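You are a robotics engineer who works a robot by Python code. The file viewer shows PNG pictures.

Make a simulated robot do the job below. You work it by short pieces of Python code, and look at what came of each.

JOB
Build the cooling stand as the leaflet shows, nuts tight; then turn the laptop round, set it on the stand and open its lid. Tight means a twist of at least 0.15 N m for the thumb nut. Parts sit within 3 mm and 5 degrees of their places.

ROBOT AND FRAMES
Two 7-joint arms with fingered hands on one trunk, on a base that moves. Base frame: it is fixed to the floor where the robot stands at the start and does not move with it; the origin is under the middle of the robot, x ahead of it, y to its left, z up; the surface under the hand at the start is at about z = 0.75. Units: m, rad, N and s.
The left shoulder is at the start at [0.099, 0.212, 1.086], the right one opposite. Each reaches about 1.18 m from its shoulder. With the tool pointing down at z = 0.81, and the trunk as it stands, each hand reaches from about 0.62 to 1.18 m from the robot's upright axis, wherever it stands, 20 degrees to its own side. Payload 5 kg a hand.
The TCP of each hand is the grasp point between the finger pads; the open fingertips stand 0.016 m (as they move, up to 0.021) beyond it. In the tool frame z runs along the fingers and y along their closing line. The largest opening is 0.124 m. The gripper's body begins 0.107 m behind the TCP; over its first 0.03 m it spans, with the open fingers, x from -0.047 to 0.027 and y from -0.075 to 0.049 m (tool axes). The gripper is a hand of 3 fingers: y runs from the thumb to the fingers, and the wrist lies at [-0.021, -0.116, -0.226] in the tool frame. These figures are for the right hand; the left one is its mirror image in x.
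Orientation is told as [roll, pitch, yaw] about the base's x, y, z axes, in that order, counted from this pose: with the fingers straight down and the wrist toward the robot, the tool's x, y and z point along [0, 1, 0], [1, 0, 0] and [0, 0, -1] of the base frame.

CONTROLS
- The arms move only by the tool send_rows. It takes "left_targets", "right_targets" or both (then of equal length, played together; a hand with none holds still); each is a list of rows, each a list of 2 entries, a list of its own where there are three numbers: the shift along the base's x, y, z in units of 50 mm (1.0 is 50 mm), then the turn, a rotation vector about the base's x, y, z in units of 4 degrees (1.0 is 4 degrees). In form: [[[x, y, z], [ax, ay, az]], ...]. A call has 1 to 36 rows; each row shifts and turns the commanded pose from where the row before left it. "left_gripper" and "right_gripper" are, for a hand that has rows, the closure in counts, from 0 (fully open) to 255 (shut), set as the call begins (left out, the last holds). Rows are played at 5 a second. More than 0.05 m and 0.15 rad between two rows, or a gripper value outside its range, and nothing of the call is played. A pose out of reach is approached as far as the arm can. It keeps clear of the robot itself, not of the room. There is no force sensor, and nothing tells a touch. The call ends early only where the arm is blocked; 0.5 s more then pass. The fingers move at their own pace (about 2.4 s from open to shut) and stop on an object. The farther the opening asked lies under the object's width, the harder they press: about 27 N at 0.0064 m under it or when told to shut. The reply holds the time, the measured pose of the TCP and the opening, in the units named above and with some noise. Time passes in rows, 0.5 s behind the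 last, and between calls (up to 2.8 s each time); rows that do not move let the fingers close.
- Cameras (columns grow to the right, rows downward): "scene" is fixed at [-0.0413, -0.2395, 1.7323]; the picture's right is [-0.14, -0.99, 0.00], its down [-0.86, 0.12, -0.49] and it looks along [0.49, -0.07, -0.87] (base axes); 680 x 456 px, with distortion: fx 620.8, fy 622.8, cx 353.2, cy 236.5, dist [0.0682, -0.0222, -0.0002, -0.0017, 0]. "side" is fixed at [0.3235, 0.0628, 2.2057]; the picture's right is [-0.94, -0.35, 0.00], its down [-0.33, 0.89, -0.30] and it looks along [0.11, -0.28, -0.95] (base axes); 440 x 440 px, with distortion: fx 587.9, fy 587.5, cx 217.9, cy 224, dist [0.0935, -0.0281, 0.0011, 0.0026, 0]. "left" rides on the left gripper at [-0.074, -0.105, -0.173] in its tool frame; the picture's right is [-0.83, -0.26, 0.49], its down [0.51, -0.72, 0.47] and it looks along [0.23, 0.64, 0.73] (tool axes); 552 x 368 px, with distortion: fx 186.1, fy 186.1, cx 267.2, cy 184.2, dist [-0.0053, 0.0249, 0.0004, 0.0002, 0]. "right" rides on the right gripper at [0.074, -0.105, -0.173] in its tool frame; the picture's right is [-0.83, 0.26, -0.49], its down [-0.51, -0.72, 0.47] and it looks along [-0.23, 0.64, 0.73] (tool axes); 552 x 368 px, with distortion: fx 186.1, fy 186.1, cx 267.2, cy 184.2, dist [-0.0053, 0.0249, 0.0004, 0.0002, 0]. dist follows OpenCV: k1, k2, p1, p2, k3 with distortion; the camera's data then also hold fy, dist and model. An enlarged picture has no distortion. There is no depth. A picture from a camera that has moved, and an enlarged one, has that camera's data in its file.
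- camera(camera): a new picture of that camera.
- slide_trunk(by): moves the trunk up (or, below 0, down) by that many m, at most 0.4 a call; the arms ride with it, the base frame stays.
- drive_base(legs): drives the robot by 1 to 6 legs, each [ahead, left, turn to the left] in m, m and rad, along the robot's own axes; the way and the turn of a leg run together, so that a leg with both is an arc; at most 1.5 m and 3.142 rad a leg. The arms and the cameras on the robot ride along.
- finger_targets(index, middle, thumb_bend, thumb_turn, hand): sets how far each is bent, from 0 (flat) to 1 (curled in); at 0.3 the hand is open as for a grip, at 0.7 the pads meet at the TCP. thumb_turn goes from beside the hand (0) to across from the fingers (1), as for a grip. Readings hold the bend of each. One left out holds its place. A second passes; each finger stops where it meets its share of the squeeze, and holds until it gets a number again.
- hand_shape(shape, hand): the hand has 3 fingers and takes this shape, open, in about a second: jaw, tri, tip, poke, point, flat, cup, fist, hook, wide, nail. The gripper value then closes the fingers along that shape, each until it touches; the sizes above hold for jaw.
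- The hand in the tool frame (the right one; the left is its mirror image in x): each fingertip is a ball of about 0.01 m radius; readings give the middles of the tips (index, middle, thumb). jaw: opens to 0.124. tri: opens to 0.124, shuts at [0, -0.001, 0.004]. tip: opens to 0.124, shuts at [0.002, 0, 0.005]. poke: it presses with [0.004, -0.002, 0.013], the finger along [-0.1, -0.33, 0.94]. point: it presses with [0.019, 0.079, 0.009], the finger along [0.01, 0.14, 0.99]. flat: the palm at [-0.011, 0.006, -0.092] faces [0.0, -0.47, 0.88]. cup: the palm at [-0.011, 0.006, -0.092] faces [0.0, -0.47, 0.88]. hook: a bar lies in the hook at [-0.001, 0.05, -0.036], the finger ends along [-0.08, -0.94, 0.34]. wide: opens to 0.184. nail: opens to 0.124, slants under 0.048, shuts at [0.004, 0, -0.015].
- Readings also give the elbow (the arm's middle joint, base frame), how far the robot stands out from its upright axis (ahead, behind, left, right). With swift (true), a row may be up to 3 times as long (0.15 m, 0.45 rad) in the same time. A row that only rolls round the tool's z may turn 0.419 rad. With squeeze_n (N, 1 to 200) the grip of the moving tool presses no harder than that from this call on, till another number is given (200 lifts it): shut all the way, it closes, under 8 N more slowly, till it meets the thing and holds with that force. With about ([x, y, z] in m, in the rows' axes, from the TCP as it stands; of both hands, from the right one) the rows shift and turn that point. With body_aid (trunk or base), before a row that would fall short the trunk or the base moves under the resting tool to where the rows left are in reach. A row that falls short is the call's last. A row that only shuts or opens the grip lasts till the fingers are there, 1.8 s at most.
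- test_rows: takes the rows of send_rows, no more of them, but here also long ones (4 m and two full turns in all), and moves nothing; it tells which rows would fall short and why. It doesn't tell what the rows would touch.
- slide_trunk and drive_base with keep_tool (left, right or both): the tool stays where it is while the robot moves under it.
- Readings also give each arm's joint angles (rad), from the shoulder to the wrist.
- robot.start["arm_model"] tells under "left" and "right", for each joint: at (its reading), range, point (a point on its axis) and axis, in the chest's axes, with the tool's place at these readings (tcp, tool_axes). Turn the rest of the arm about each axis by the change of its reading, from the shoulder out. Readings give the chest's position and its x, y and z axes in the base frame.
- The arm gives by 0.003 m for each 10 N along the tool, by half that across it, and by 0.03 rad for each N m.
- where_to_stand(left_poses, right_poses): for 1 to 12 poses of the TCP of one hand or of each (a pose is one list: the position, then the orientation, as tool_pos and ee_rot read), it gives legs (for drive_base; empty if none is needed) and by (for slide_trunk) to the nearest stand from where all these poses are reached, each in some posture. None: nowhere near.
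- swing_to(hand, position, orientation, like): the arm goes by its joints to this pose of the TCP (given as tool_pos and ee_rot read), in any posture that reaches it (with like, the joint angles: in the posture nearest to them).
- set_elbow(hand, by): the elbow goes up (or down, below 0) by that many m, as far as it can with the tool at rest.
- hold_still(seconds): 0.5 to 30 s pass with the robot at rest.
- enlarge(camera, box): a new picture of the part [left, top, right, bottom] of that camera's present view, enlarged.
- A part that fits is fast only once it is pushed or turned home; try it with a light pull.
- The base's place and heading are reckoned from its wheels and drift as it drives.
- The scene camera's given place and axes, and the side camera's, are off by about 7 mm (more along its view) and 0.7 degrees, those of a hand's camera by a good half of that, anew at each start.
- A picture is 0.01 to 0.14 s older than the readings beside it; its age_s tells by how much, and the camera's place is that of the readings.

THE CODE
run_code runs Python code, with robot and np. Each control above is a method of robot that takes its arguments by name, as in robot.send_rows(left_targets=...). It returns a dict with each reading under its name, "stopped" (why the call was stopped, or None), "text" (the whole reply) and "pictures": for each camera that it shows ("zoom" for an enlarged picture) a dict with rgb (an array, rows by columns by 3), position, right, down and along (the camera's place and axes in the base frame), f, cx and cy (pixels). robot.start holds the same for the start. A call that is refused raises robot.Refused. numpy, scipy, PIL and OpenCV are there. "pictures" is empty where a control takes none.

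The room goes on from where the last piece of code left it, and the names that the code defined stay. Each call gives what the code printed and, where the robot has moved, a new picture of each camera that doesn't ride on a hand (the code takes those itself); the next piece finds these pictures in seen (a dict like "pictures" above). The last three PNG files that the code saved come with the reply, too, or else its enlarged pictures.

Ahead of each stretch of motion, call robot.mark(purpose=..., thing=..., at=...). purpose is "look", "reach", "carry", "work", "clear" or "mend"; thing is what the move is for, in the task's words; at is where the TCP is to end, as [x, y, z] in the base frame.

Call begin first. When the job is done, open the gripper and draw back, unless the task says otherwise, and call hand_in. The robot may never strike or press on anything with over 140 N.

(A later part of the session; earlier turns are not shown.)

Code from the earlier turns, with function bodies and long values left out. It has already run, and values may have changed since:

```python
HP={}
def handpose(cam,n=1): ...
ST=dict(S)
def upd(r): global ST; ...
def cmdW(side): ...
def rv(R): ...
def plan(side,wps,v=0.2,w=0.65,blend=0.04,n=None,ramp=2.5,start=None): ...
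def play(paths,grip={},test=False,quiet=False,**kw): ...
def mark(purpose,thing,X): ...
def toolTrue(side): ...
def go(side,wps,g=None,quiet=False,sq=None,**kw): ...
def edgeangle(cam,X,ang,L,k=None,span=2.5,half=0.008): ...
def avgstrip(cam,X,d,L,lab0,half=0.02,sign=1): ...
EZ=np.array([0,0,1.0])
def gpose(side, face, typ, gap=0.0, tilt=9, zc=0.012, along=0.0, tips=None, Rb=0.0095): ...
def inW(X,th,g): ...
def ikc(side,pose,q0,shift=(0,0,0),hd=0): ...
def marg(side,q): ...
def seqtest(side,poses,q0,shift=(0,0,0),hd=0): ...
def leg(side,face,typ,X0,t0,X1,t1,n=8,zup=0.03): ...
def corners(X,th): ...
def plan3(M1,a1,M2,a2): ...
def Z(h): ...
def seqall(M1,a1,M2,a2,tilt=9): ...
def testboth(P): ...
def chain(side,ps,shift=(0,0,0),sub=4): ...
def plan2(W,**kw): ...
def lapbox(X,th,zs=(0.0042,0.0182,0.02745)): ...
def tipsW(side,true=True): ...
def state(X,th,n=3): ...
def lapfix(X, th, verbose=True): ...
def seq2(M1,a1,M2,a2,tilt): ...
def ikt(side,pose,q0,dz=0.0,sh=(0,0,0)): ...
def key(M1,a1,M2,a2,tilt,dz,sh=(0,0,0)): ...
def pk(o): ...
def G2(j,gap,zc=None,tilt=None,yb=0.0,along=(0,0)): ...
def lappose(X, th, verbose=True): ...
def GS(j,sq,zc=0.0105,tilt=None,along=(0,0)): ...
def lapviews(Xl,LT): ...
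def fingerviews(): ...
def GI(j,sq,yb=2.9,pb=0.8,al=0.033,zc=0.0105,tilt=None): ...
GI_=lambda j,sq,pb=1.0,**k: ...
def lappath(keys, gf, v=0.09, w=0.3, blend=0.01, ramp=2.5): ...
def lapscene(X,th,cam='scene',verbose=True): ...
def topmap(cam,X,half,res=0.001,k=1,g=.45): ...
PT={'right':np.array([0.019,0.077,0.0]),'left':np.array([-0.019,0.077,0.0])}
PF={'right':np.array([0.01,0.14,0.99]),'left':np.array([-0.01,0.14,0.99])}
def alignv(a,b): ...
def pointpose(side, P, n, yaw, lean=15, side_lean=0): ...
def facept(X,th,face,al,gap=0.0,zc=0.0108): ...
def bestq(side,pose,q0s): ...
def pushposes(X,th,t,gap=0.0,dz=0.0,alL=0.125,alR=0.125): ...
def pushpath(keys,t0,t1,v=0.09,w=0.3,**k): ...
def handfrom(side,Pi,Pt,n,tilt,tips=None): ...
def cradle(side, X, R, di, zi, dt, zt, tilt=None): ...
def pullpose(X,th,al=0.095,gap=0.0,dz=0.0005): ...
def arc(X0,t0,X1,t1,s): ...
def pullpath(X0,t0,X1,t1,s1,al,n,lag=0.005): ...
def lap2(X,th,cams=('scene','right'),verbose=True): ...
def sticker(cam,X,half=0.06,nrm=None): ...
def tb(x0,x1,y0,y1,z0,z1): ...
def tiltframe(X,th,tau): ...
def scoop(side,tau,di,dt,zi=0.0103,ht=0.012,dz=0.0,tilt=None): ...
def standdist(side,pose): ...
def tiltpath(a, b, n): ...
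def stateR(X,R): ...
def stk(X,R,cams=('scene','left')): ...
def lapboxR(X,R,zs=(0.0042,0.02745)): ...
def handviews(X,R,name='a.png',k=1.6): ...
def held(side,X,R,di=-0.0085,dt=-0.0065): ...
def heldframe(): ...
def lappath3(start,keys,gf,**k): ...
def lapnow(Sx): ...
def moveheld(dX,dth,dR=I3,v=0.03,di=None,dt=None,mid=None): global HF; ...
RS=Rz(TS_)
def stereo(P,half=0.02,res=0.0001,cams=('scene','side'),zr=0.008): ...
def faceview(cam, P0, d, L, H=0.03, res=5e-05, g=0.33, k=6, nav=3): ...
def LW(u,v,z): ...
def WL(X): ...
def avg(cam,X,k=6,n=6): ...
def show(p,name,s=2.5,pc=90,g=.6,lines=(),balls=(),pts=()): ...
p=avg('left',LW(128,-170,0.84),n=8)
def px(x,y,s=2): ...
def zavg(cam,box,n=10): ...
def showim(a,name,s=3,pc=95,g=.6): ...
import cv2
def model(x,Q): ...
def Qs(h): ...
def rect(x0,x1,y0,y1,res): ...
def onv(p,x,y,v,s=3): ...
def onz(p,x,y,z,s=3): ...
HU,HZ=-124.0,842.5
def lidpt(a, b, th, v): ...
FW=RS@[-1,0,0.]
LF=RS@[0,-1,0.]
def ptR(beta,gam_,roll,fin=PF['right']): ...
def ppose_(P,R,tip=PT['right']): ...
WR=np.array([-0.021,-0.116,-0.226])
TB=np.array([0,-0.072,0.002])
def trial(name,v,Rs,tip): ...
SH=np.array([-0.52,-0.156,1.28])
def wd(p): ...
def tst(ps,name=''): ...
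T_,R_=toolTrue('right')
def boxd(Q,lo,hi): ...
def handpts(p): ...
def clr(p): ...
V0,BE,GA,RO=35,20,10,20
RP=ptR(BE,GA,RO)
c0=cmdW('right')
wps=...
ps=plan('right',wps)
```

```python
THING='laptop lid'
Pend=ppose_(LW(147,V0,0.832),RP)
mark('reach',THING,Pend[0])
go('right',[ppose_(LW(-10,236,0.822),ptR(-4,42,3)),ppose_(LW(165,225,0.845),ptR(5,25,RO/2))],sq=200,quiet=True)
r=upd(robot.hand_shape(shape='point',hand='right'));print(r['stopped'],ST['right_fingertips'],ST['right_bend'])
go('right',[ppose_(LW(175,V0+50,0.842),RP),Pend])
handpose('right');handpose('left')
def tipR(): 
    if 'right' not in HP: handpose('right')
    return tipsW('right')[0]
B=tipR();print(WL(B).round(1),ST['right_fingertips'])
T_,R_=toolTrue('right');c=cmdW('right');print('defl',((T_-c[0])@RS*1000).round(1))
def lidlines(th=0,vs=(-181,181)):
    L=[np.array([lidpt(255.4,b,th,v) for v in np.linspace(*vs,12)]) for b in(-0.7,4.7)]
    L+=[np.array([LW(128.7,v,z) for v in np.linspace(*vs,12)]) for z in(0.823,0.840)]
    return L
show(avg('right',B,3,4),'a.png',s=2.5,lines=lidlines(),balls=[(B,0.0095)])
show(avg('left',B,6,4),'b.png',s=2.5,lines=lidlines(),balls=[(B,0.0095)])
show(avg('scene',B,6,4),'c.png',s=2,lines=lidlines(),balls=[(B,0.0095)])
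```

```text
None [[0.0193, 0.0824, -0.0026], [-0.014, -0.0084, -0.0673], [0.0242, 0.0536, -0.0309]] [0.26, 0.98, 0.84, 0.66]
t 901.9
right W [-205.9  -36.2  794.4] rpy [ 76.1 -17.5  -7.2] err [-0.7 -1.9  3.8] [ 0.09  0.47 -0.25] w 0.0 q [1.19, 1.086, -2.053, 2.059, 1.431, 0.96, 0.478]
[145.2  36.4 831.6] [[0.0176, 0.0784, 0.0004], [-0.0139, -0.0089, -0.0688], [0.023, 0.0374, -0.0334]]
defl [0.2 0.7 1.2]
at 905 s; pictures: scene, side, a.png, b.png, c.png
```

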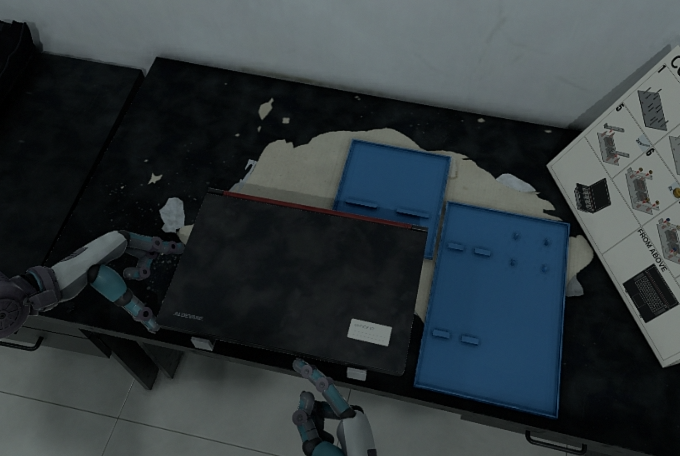

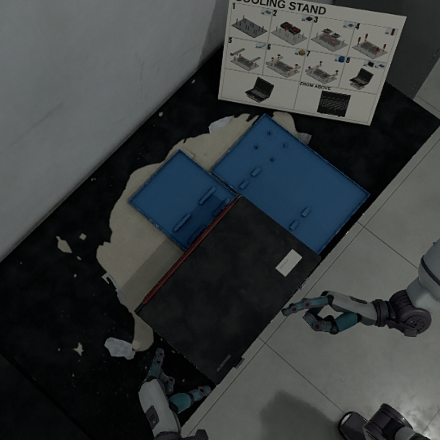

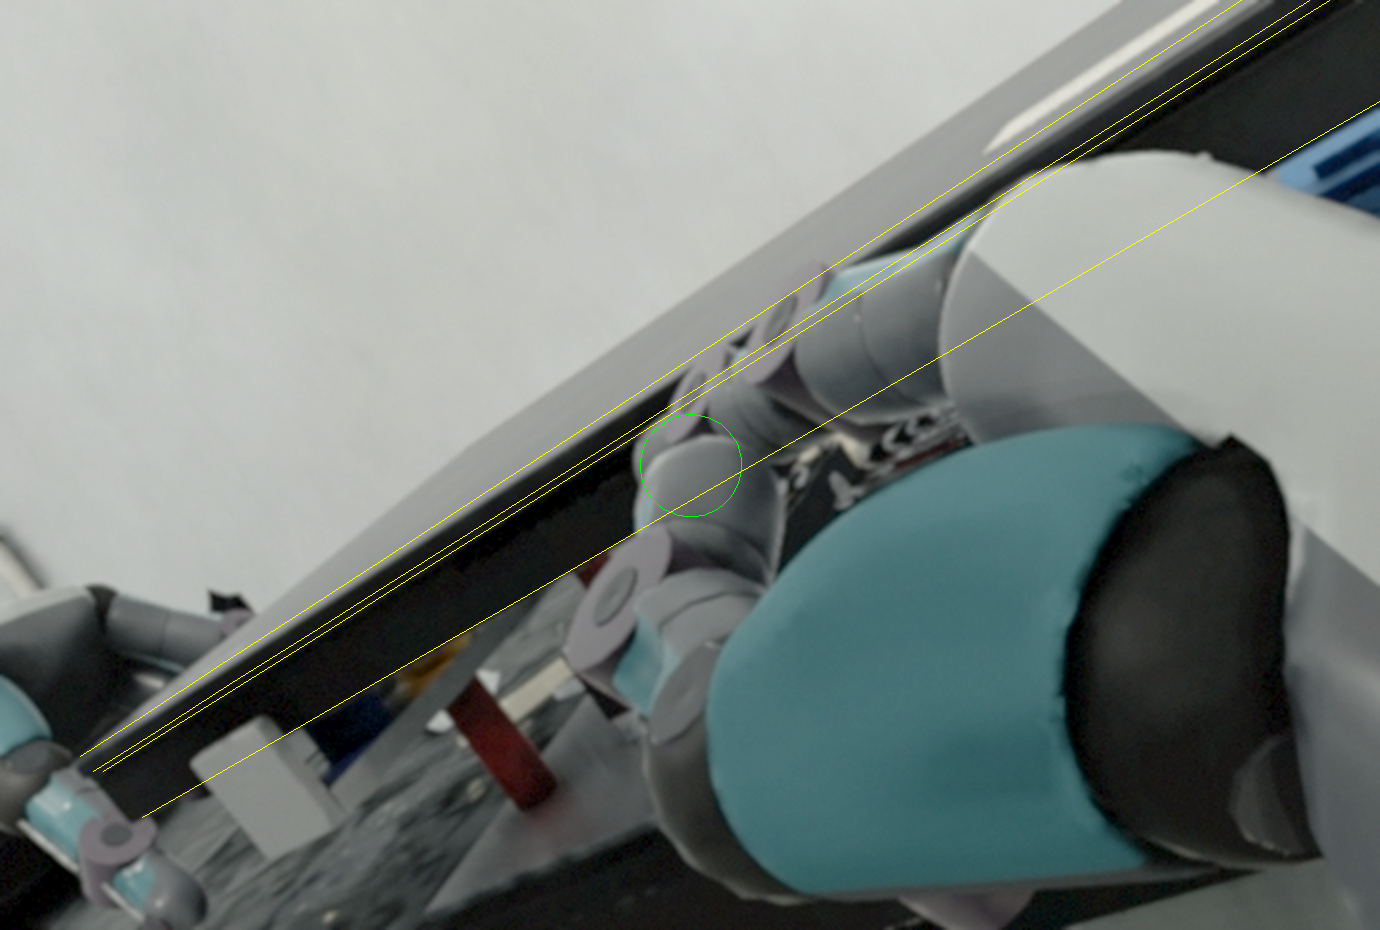

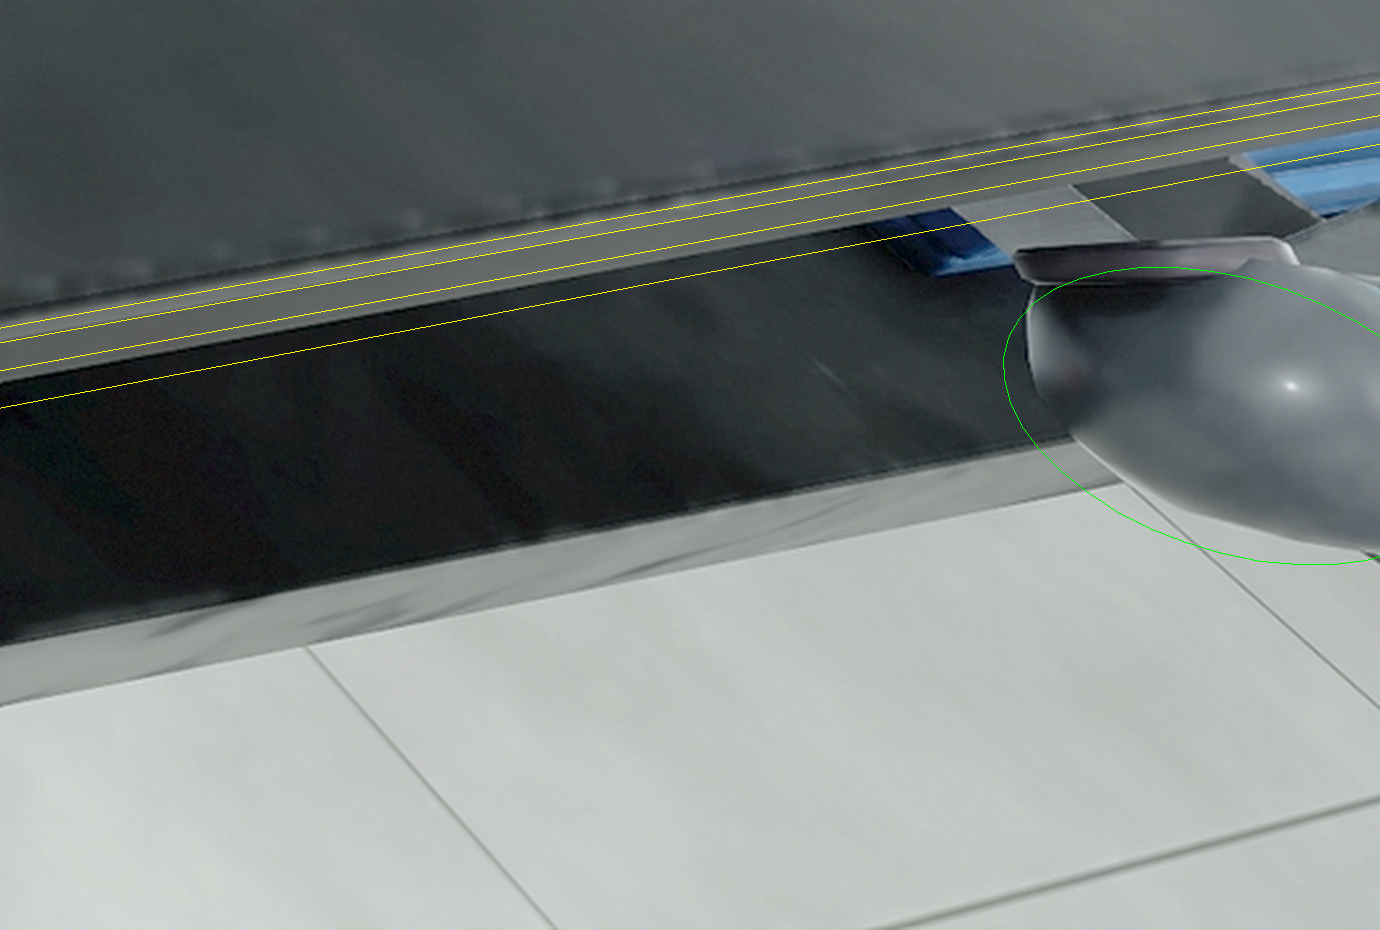

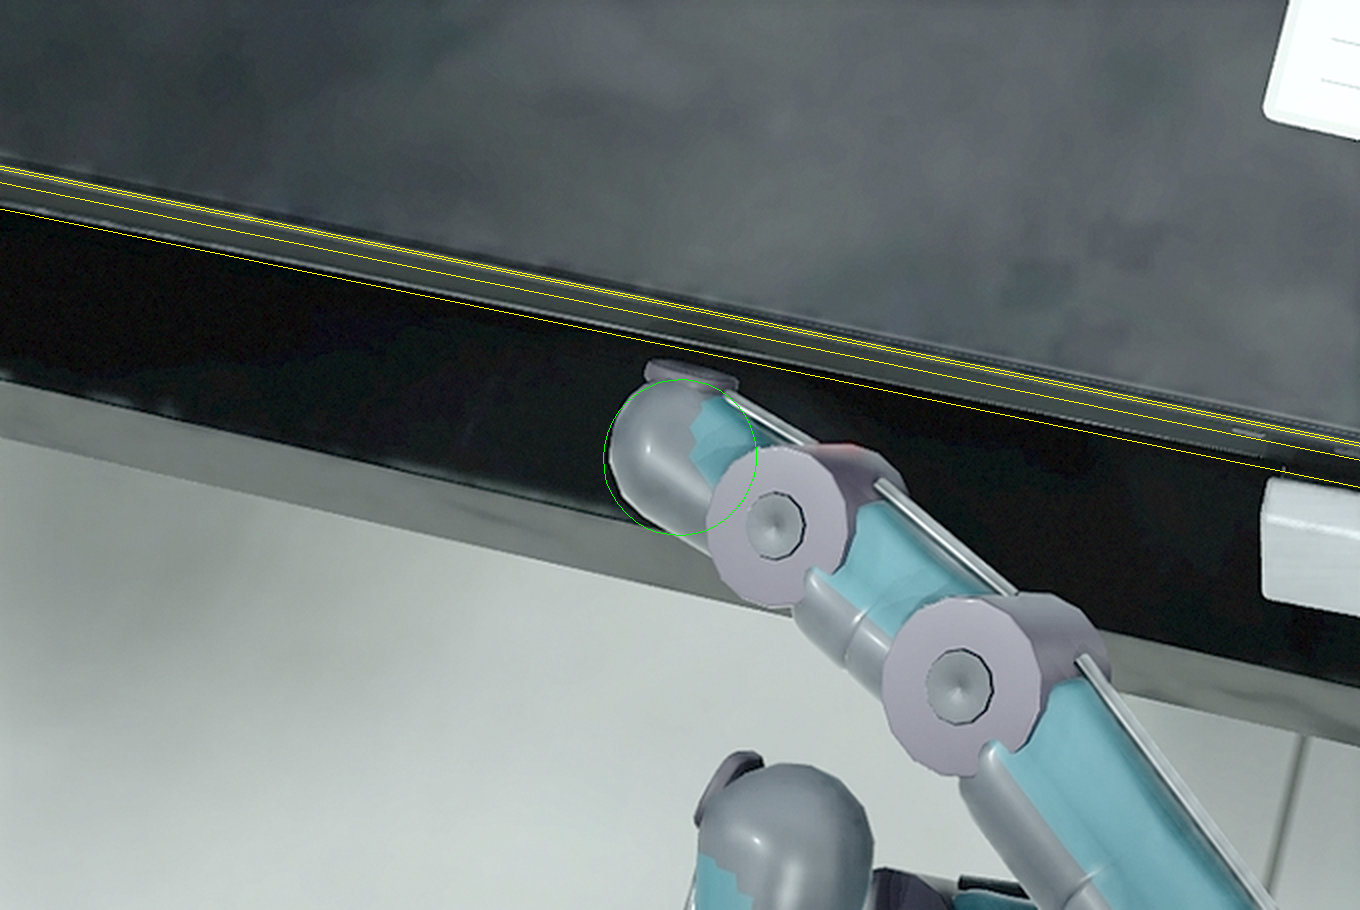

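```python
TP=np.array(ST['right_fingertips'][0])
RP=ptR(20,3,0)
ps=plan('right',[ppose_(LW(140.3,V0,0.8315),RP,TP)],v=0.03,w=0.45);print(len(ps))
r=testboth({'right':ps+[ppose_(lidpt(250,-10,t,V0),ptR(20,3,r),TP) for t,r in zip([3,6,10,20,32,45,57,70,80,90,100,110],[0,5,12,27,38,42,42,38,30,22,14,8])]});print(r['text'][:200],wd(ps[-1]),clr(ps[-1]))
def look(th=0,k=6):
    handpose('right');handpose('left');B=tipR();T_,R_=toolTrue('right');c=cmdW('right')
    print('tip',WL(B).round(1),'cmd',WL(c[0]+c[1]@TP).round(1),ST['right_fingertips'][0],'defl',((T_-c[0])@RS*1000).round(1),np.degrees(rv(R_@c[1].T)@RS).round(2))
    show(avg('right',B,3,3),'a.png',s=2.2,lines=lidlines(th),balls=[(B,0.0095)])
    show(avg('left',B,6,3),'b.png',s=2.2,lines=lidlines(th),balls=[(B,0.0095)])
    show(avg('scene',B,k,3),'c.png',s=1.8,lines=lidlines(th),balls=[(B,0.0095)])
if 'every row' in r['text']:
    mark('reach',THING,ps[-1][0]);play({'right':ps});look()
```

```text
7
every row is in reach
right fingertips at the last pose, as now bent (base frame): [[0.586, -0.309, 1.086], [0.478, -0.328, 1.049], [0.533, -0.316, 1.088]] 0.501273892330123 [np.float64(0.8241512993793947), np.float64(15.034564505516924), np.float64(37.87119076100696)]
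t 908.4
right W [-209.3  -25.8  816.5] rpy [ 86.7   0.8 -11. ] err [-1.  -1.3  2. ] [ 0.3   0.33 -0.21] w 0.0 q [1.189, 1.087, -2.053, 2.129, 1.55, 0.939, 0.716]
tip [141.6  35.  832.7] cmd [140.3  35.  831.5] [0.0176, 0.0784, 0.0004] defl [ 1.3 -0.4  1.7] [-0.33 -0.28 -0.27]
at 910 s; pictures: scene, side, a.png, b.png, c.png
```

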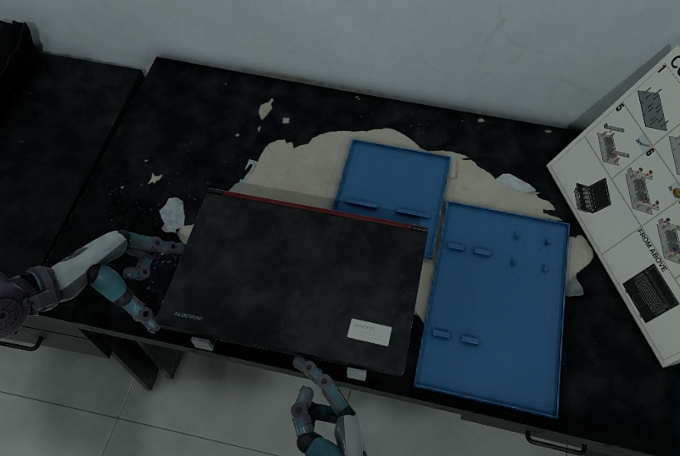

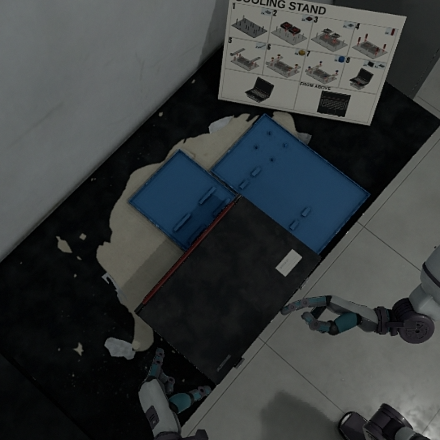

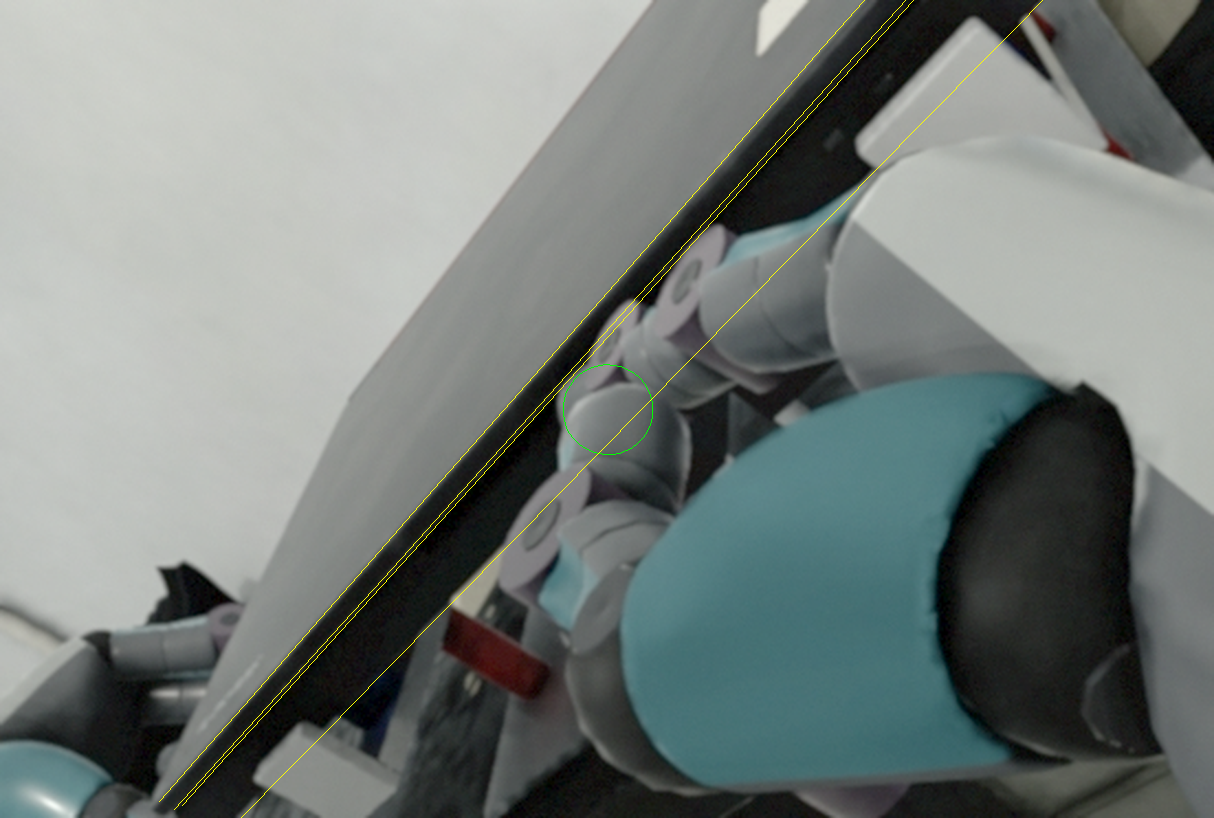

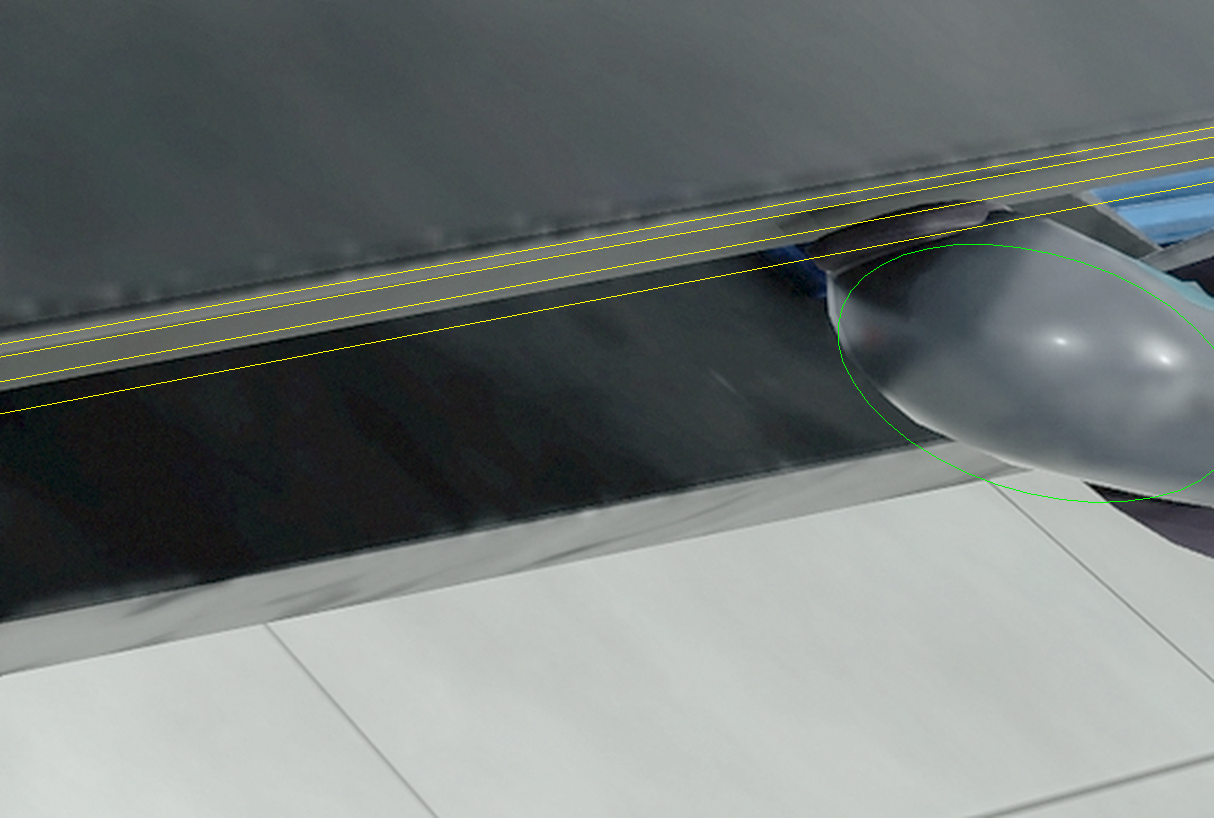

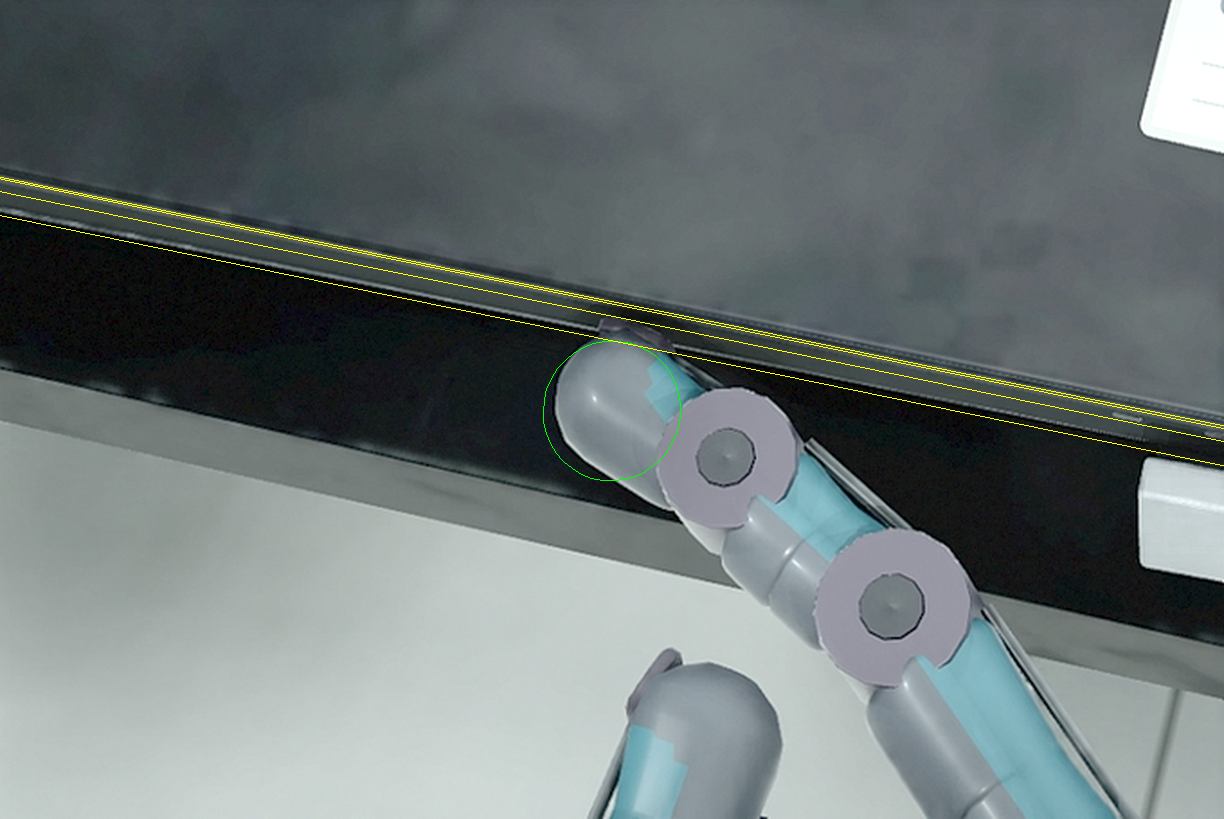

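```python
ps=plan('right',[ppose_(LW(137.0,V0,0.8315),RP,TP)],v=0.01,w=0.3);print(len(ps))
mark('reach',THING,ps[-1][0]);play({'right':ps},quiet=True);look()
Sx=np.array([-0.066,-0.133,0.8475]);_=lapnow(Sx)
```

```text
2
tip [139.3  35.2 834.1] cmd [137.   35.  831.5] [0.0182, 0.0767, 0.001] defl [0.7 0.8 2.4] [-0.2  -0.25 -0.26]
t 911.0 laptop-target [0.7 0.3 2.1] -0.16 [-0.34 -0.32] 0.05
at 914 s; pictures: scene, side, a.png, b.png, c.png
```

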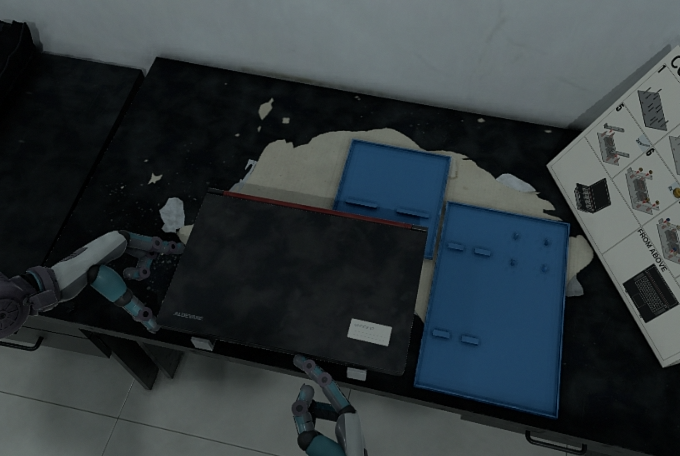

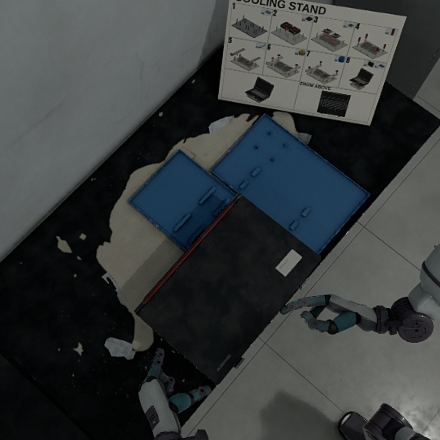

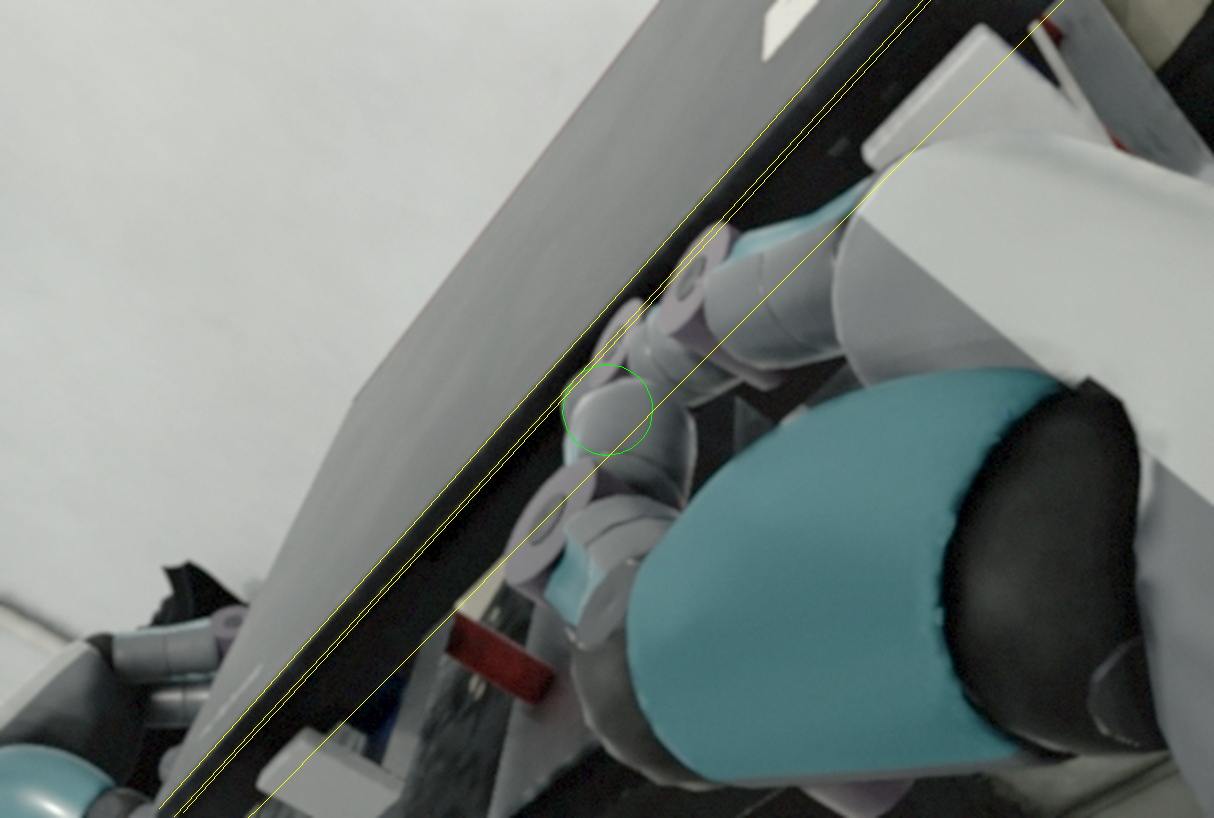

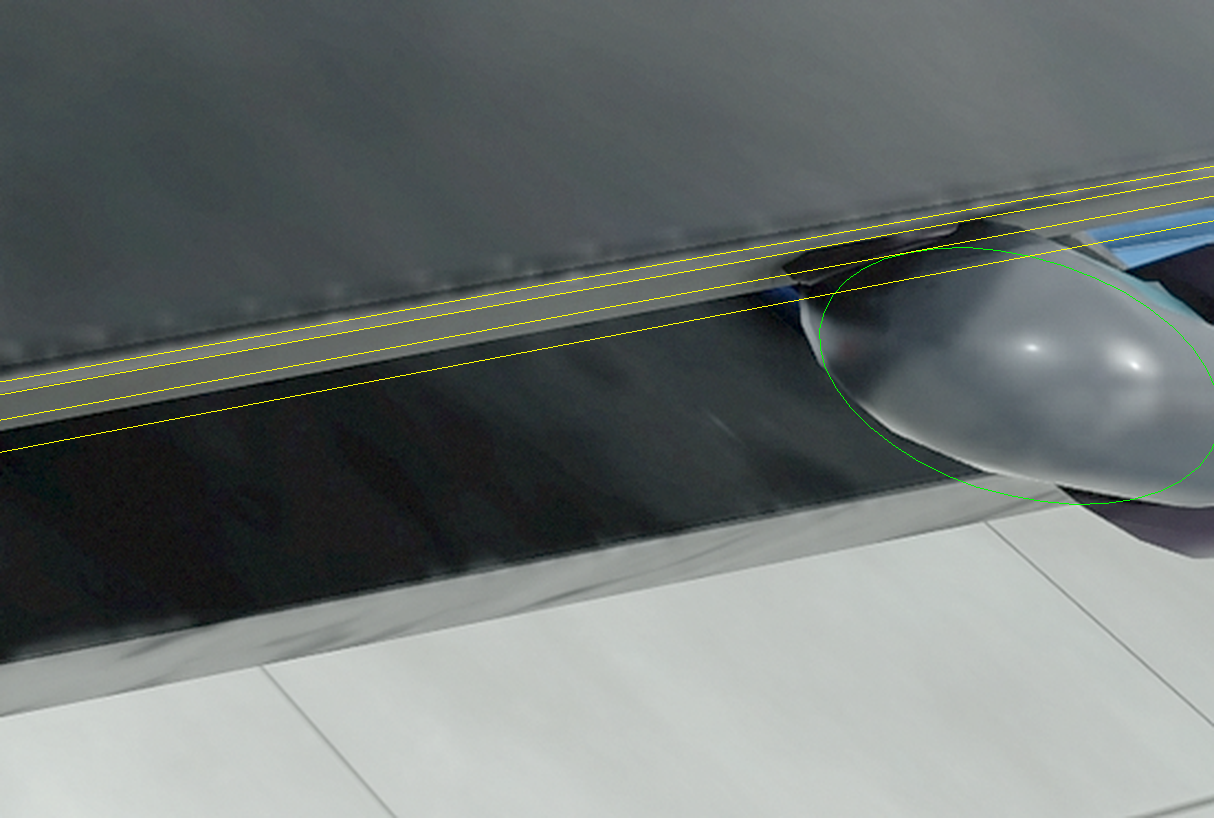

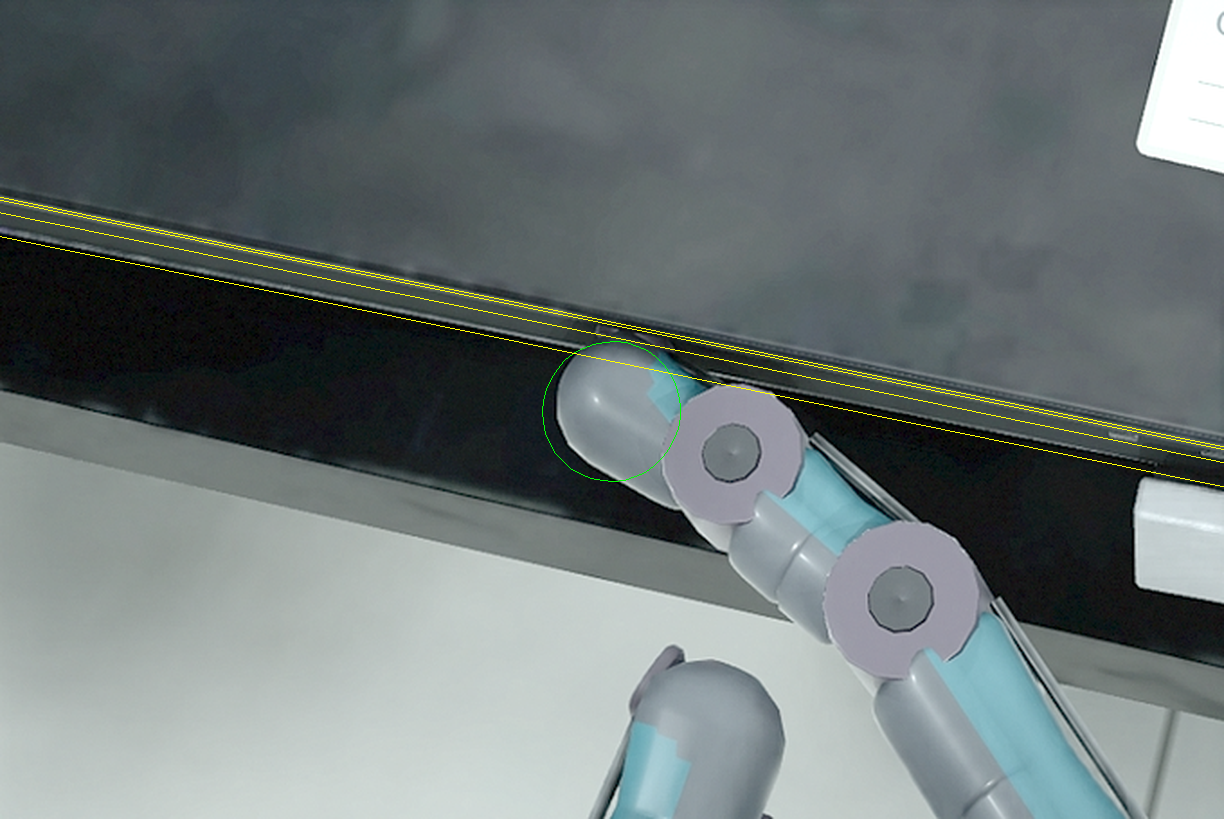

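```python
ps=plan('right',[ppose_(LW(136.2,V0,0.836),RP,TP),ppose_(LW(135.2,V0,0.846),RP,TP)],v=0.015,w=0.3);print(len(ps))
mark('work',THING,ps[-1][0]);play({'right':ps},quiet=True);look()
_=lapnow(Sx)
```

```text
7
tip [137.7  35.8 843.7] cmd [135.2  35.  846. ] [0.0182, 0.0767, 0.001] defl [ 1.4  1.5 -0.8] [-0.33 -1.49 -0.2 ]
t 915.9 laptop-target [ 2.3  0.1 13.9] -0.17 [-0.11 -0.57] 0.07
at 919 s; pictures: scene, side, a.png, b.png, c.png
```

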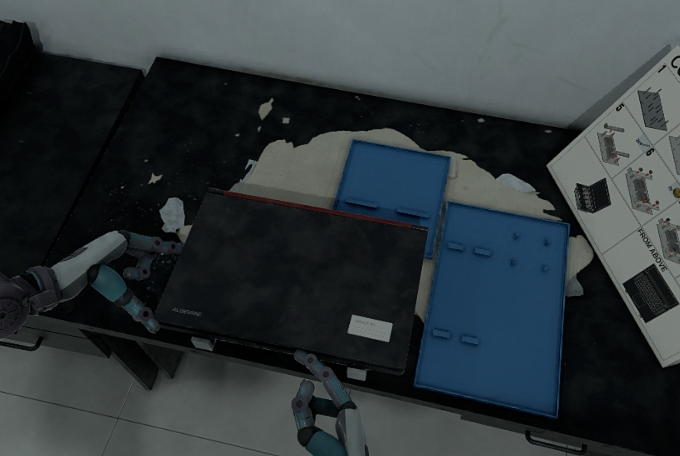

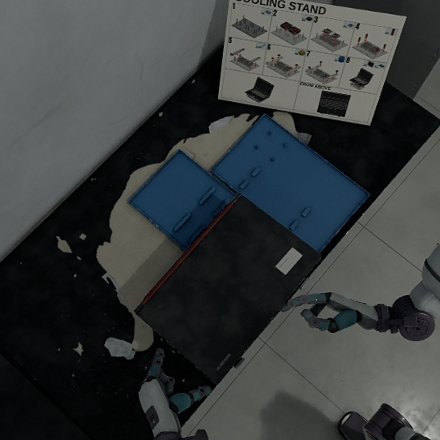

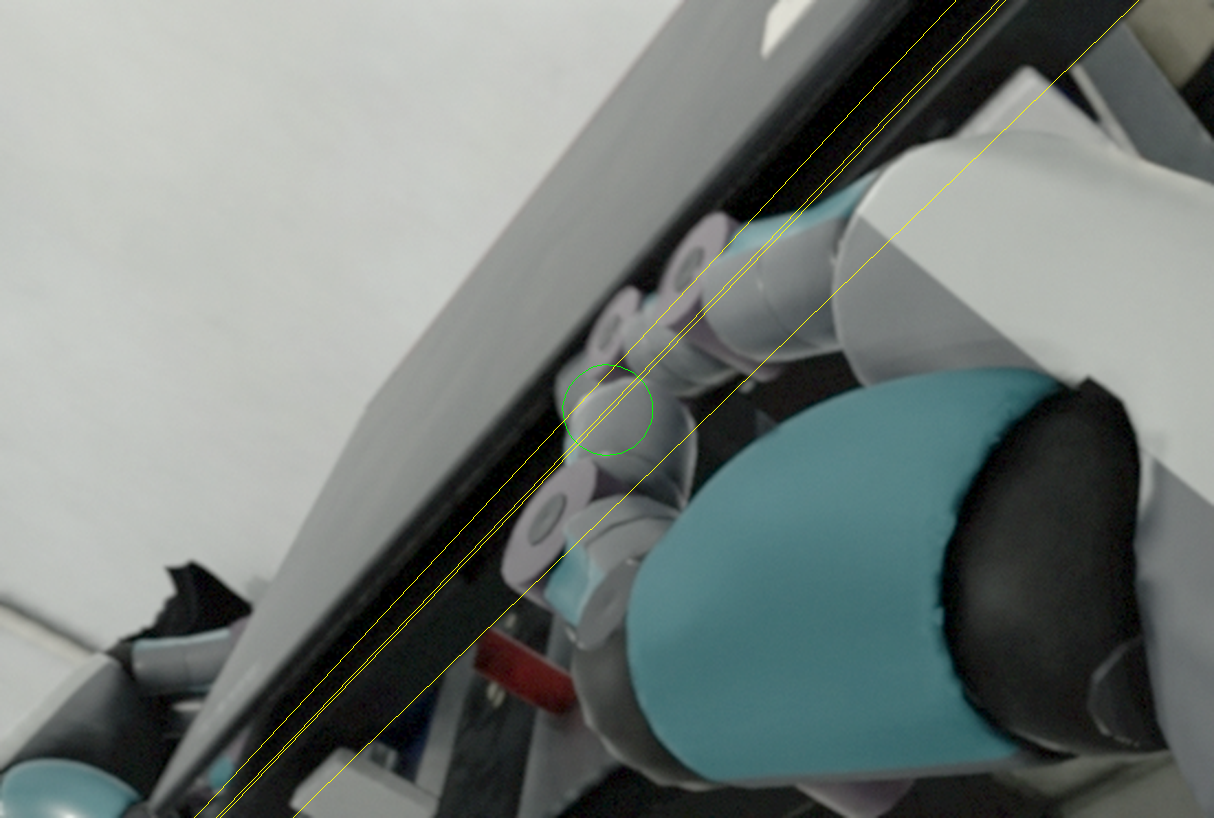

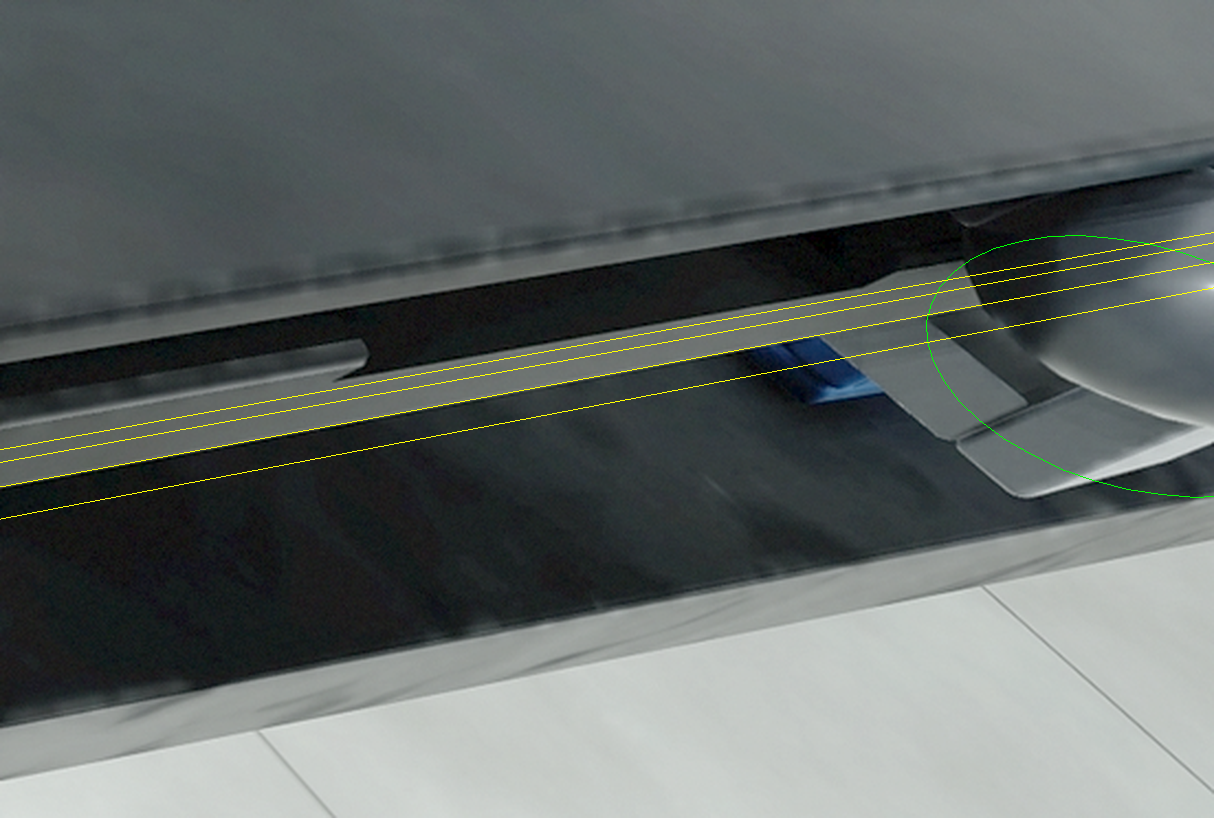

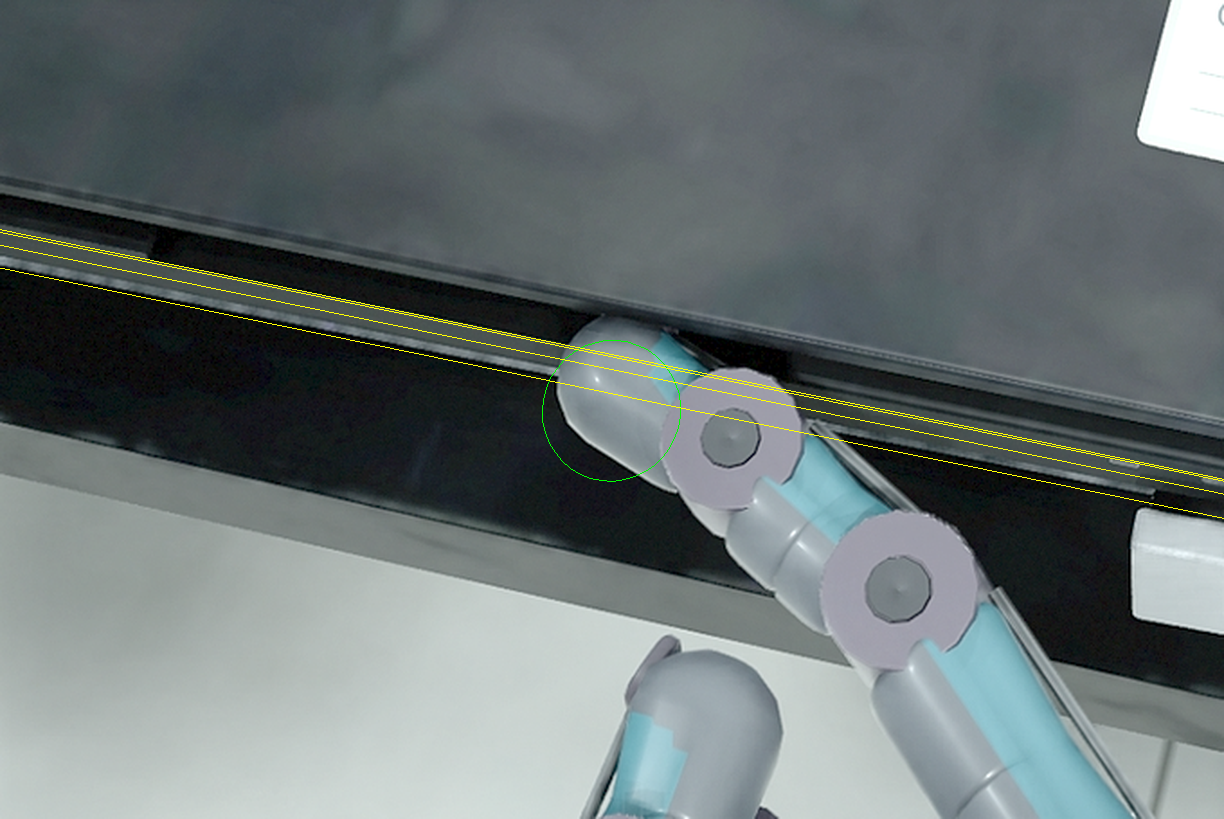

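```python
def same(pold,n=5):
    # new enlargement re-projected onto an earlier one of the same (unmoved) camera
    ps=[robot.enlarge(camera=pold['cam'],box=pold['box'])['pictures']['zoom'] for i in range(n)];q=dict(pold);q['rgb']=np.mean([a['rgb'] for a in ps],0);return q
pn=avg('left',LW(128,-170,0.84),n=5)
print(p['cx'],p['cy'],pn['cx'],pn['cy'])
M_=np.float32([[1,0,p['cx']-pn['cx']],[0,1,p['cy']-pn['cy']]]);an=cv2.warpAffine(pn['rgb'].astype(np.float32),M_,(552,372))
g0=p['rgb'].mean(2);g1=an.mean(2)
showim(np.stack([g0,g1,g1],-1),'a.png',3,90)
show(pn,'b.png',s=3)
```

```text
-290.0 -352.6 -306.9 -368.5
at 921 s; pictures: a.png, b.png
```

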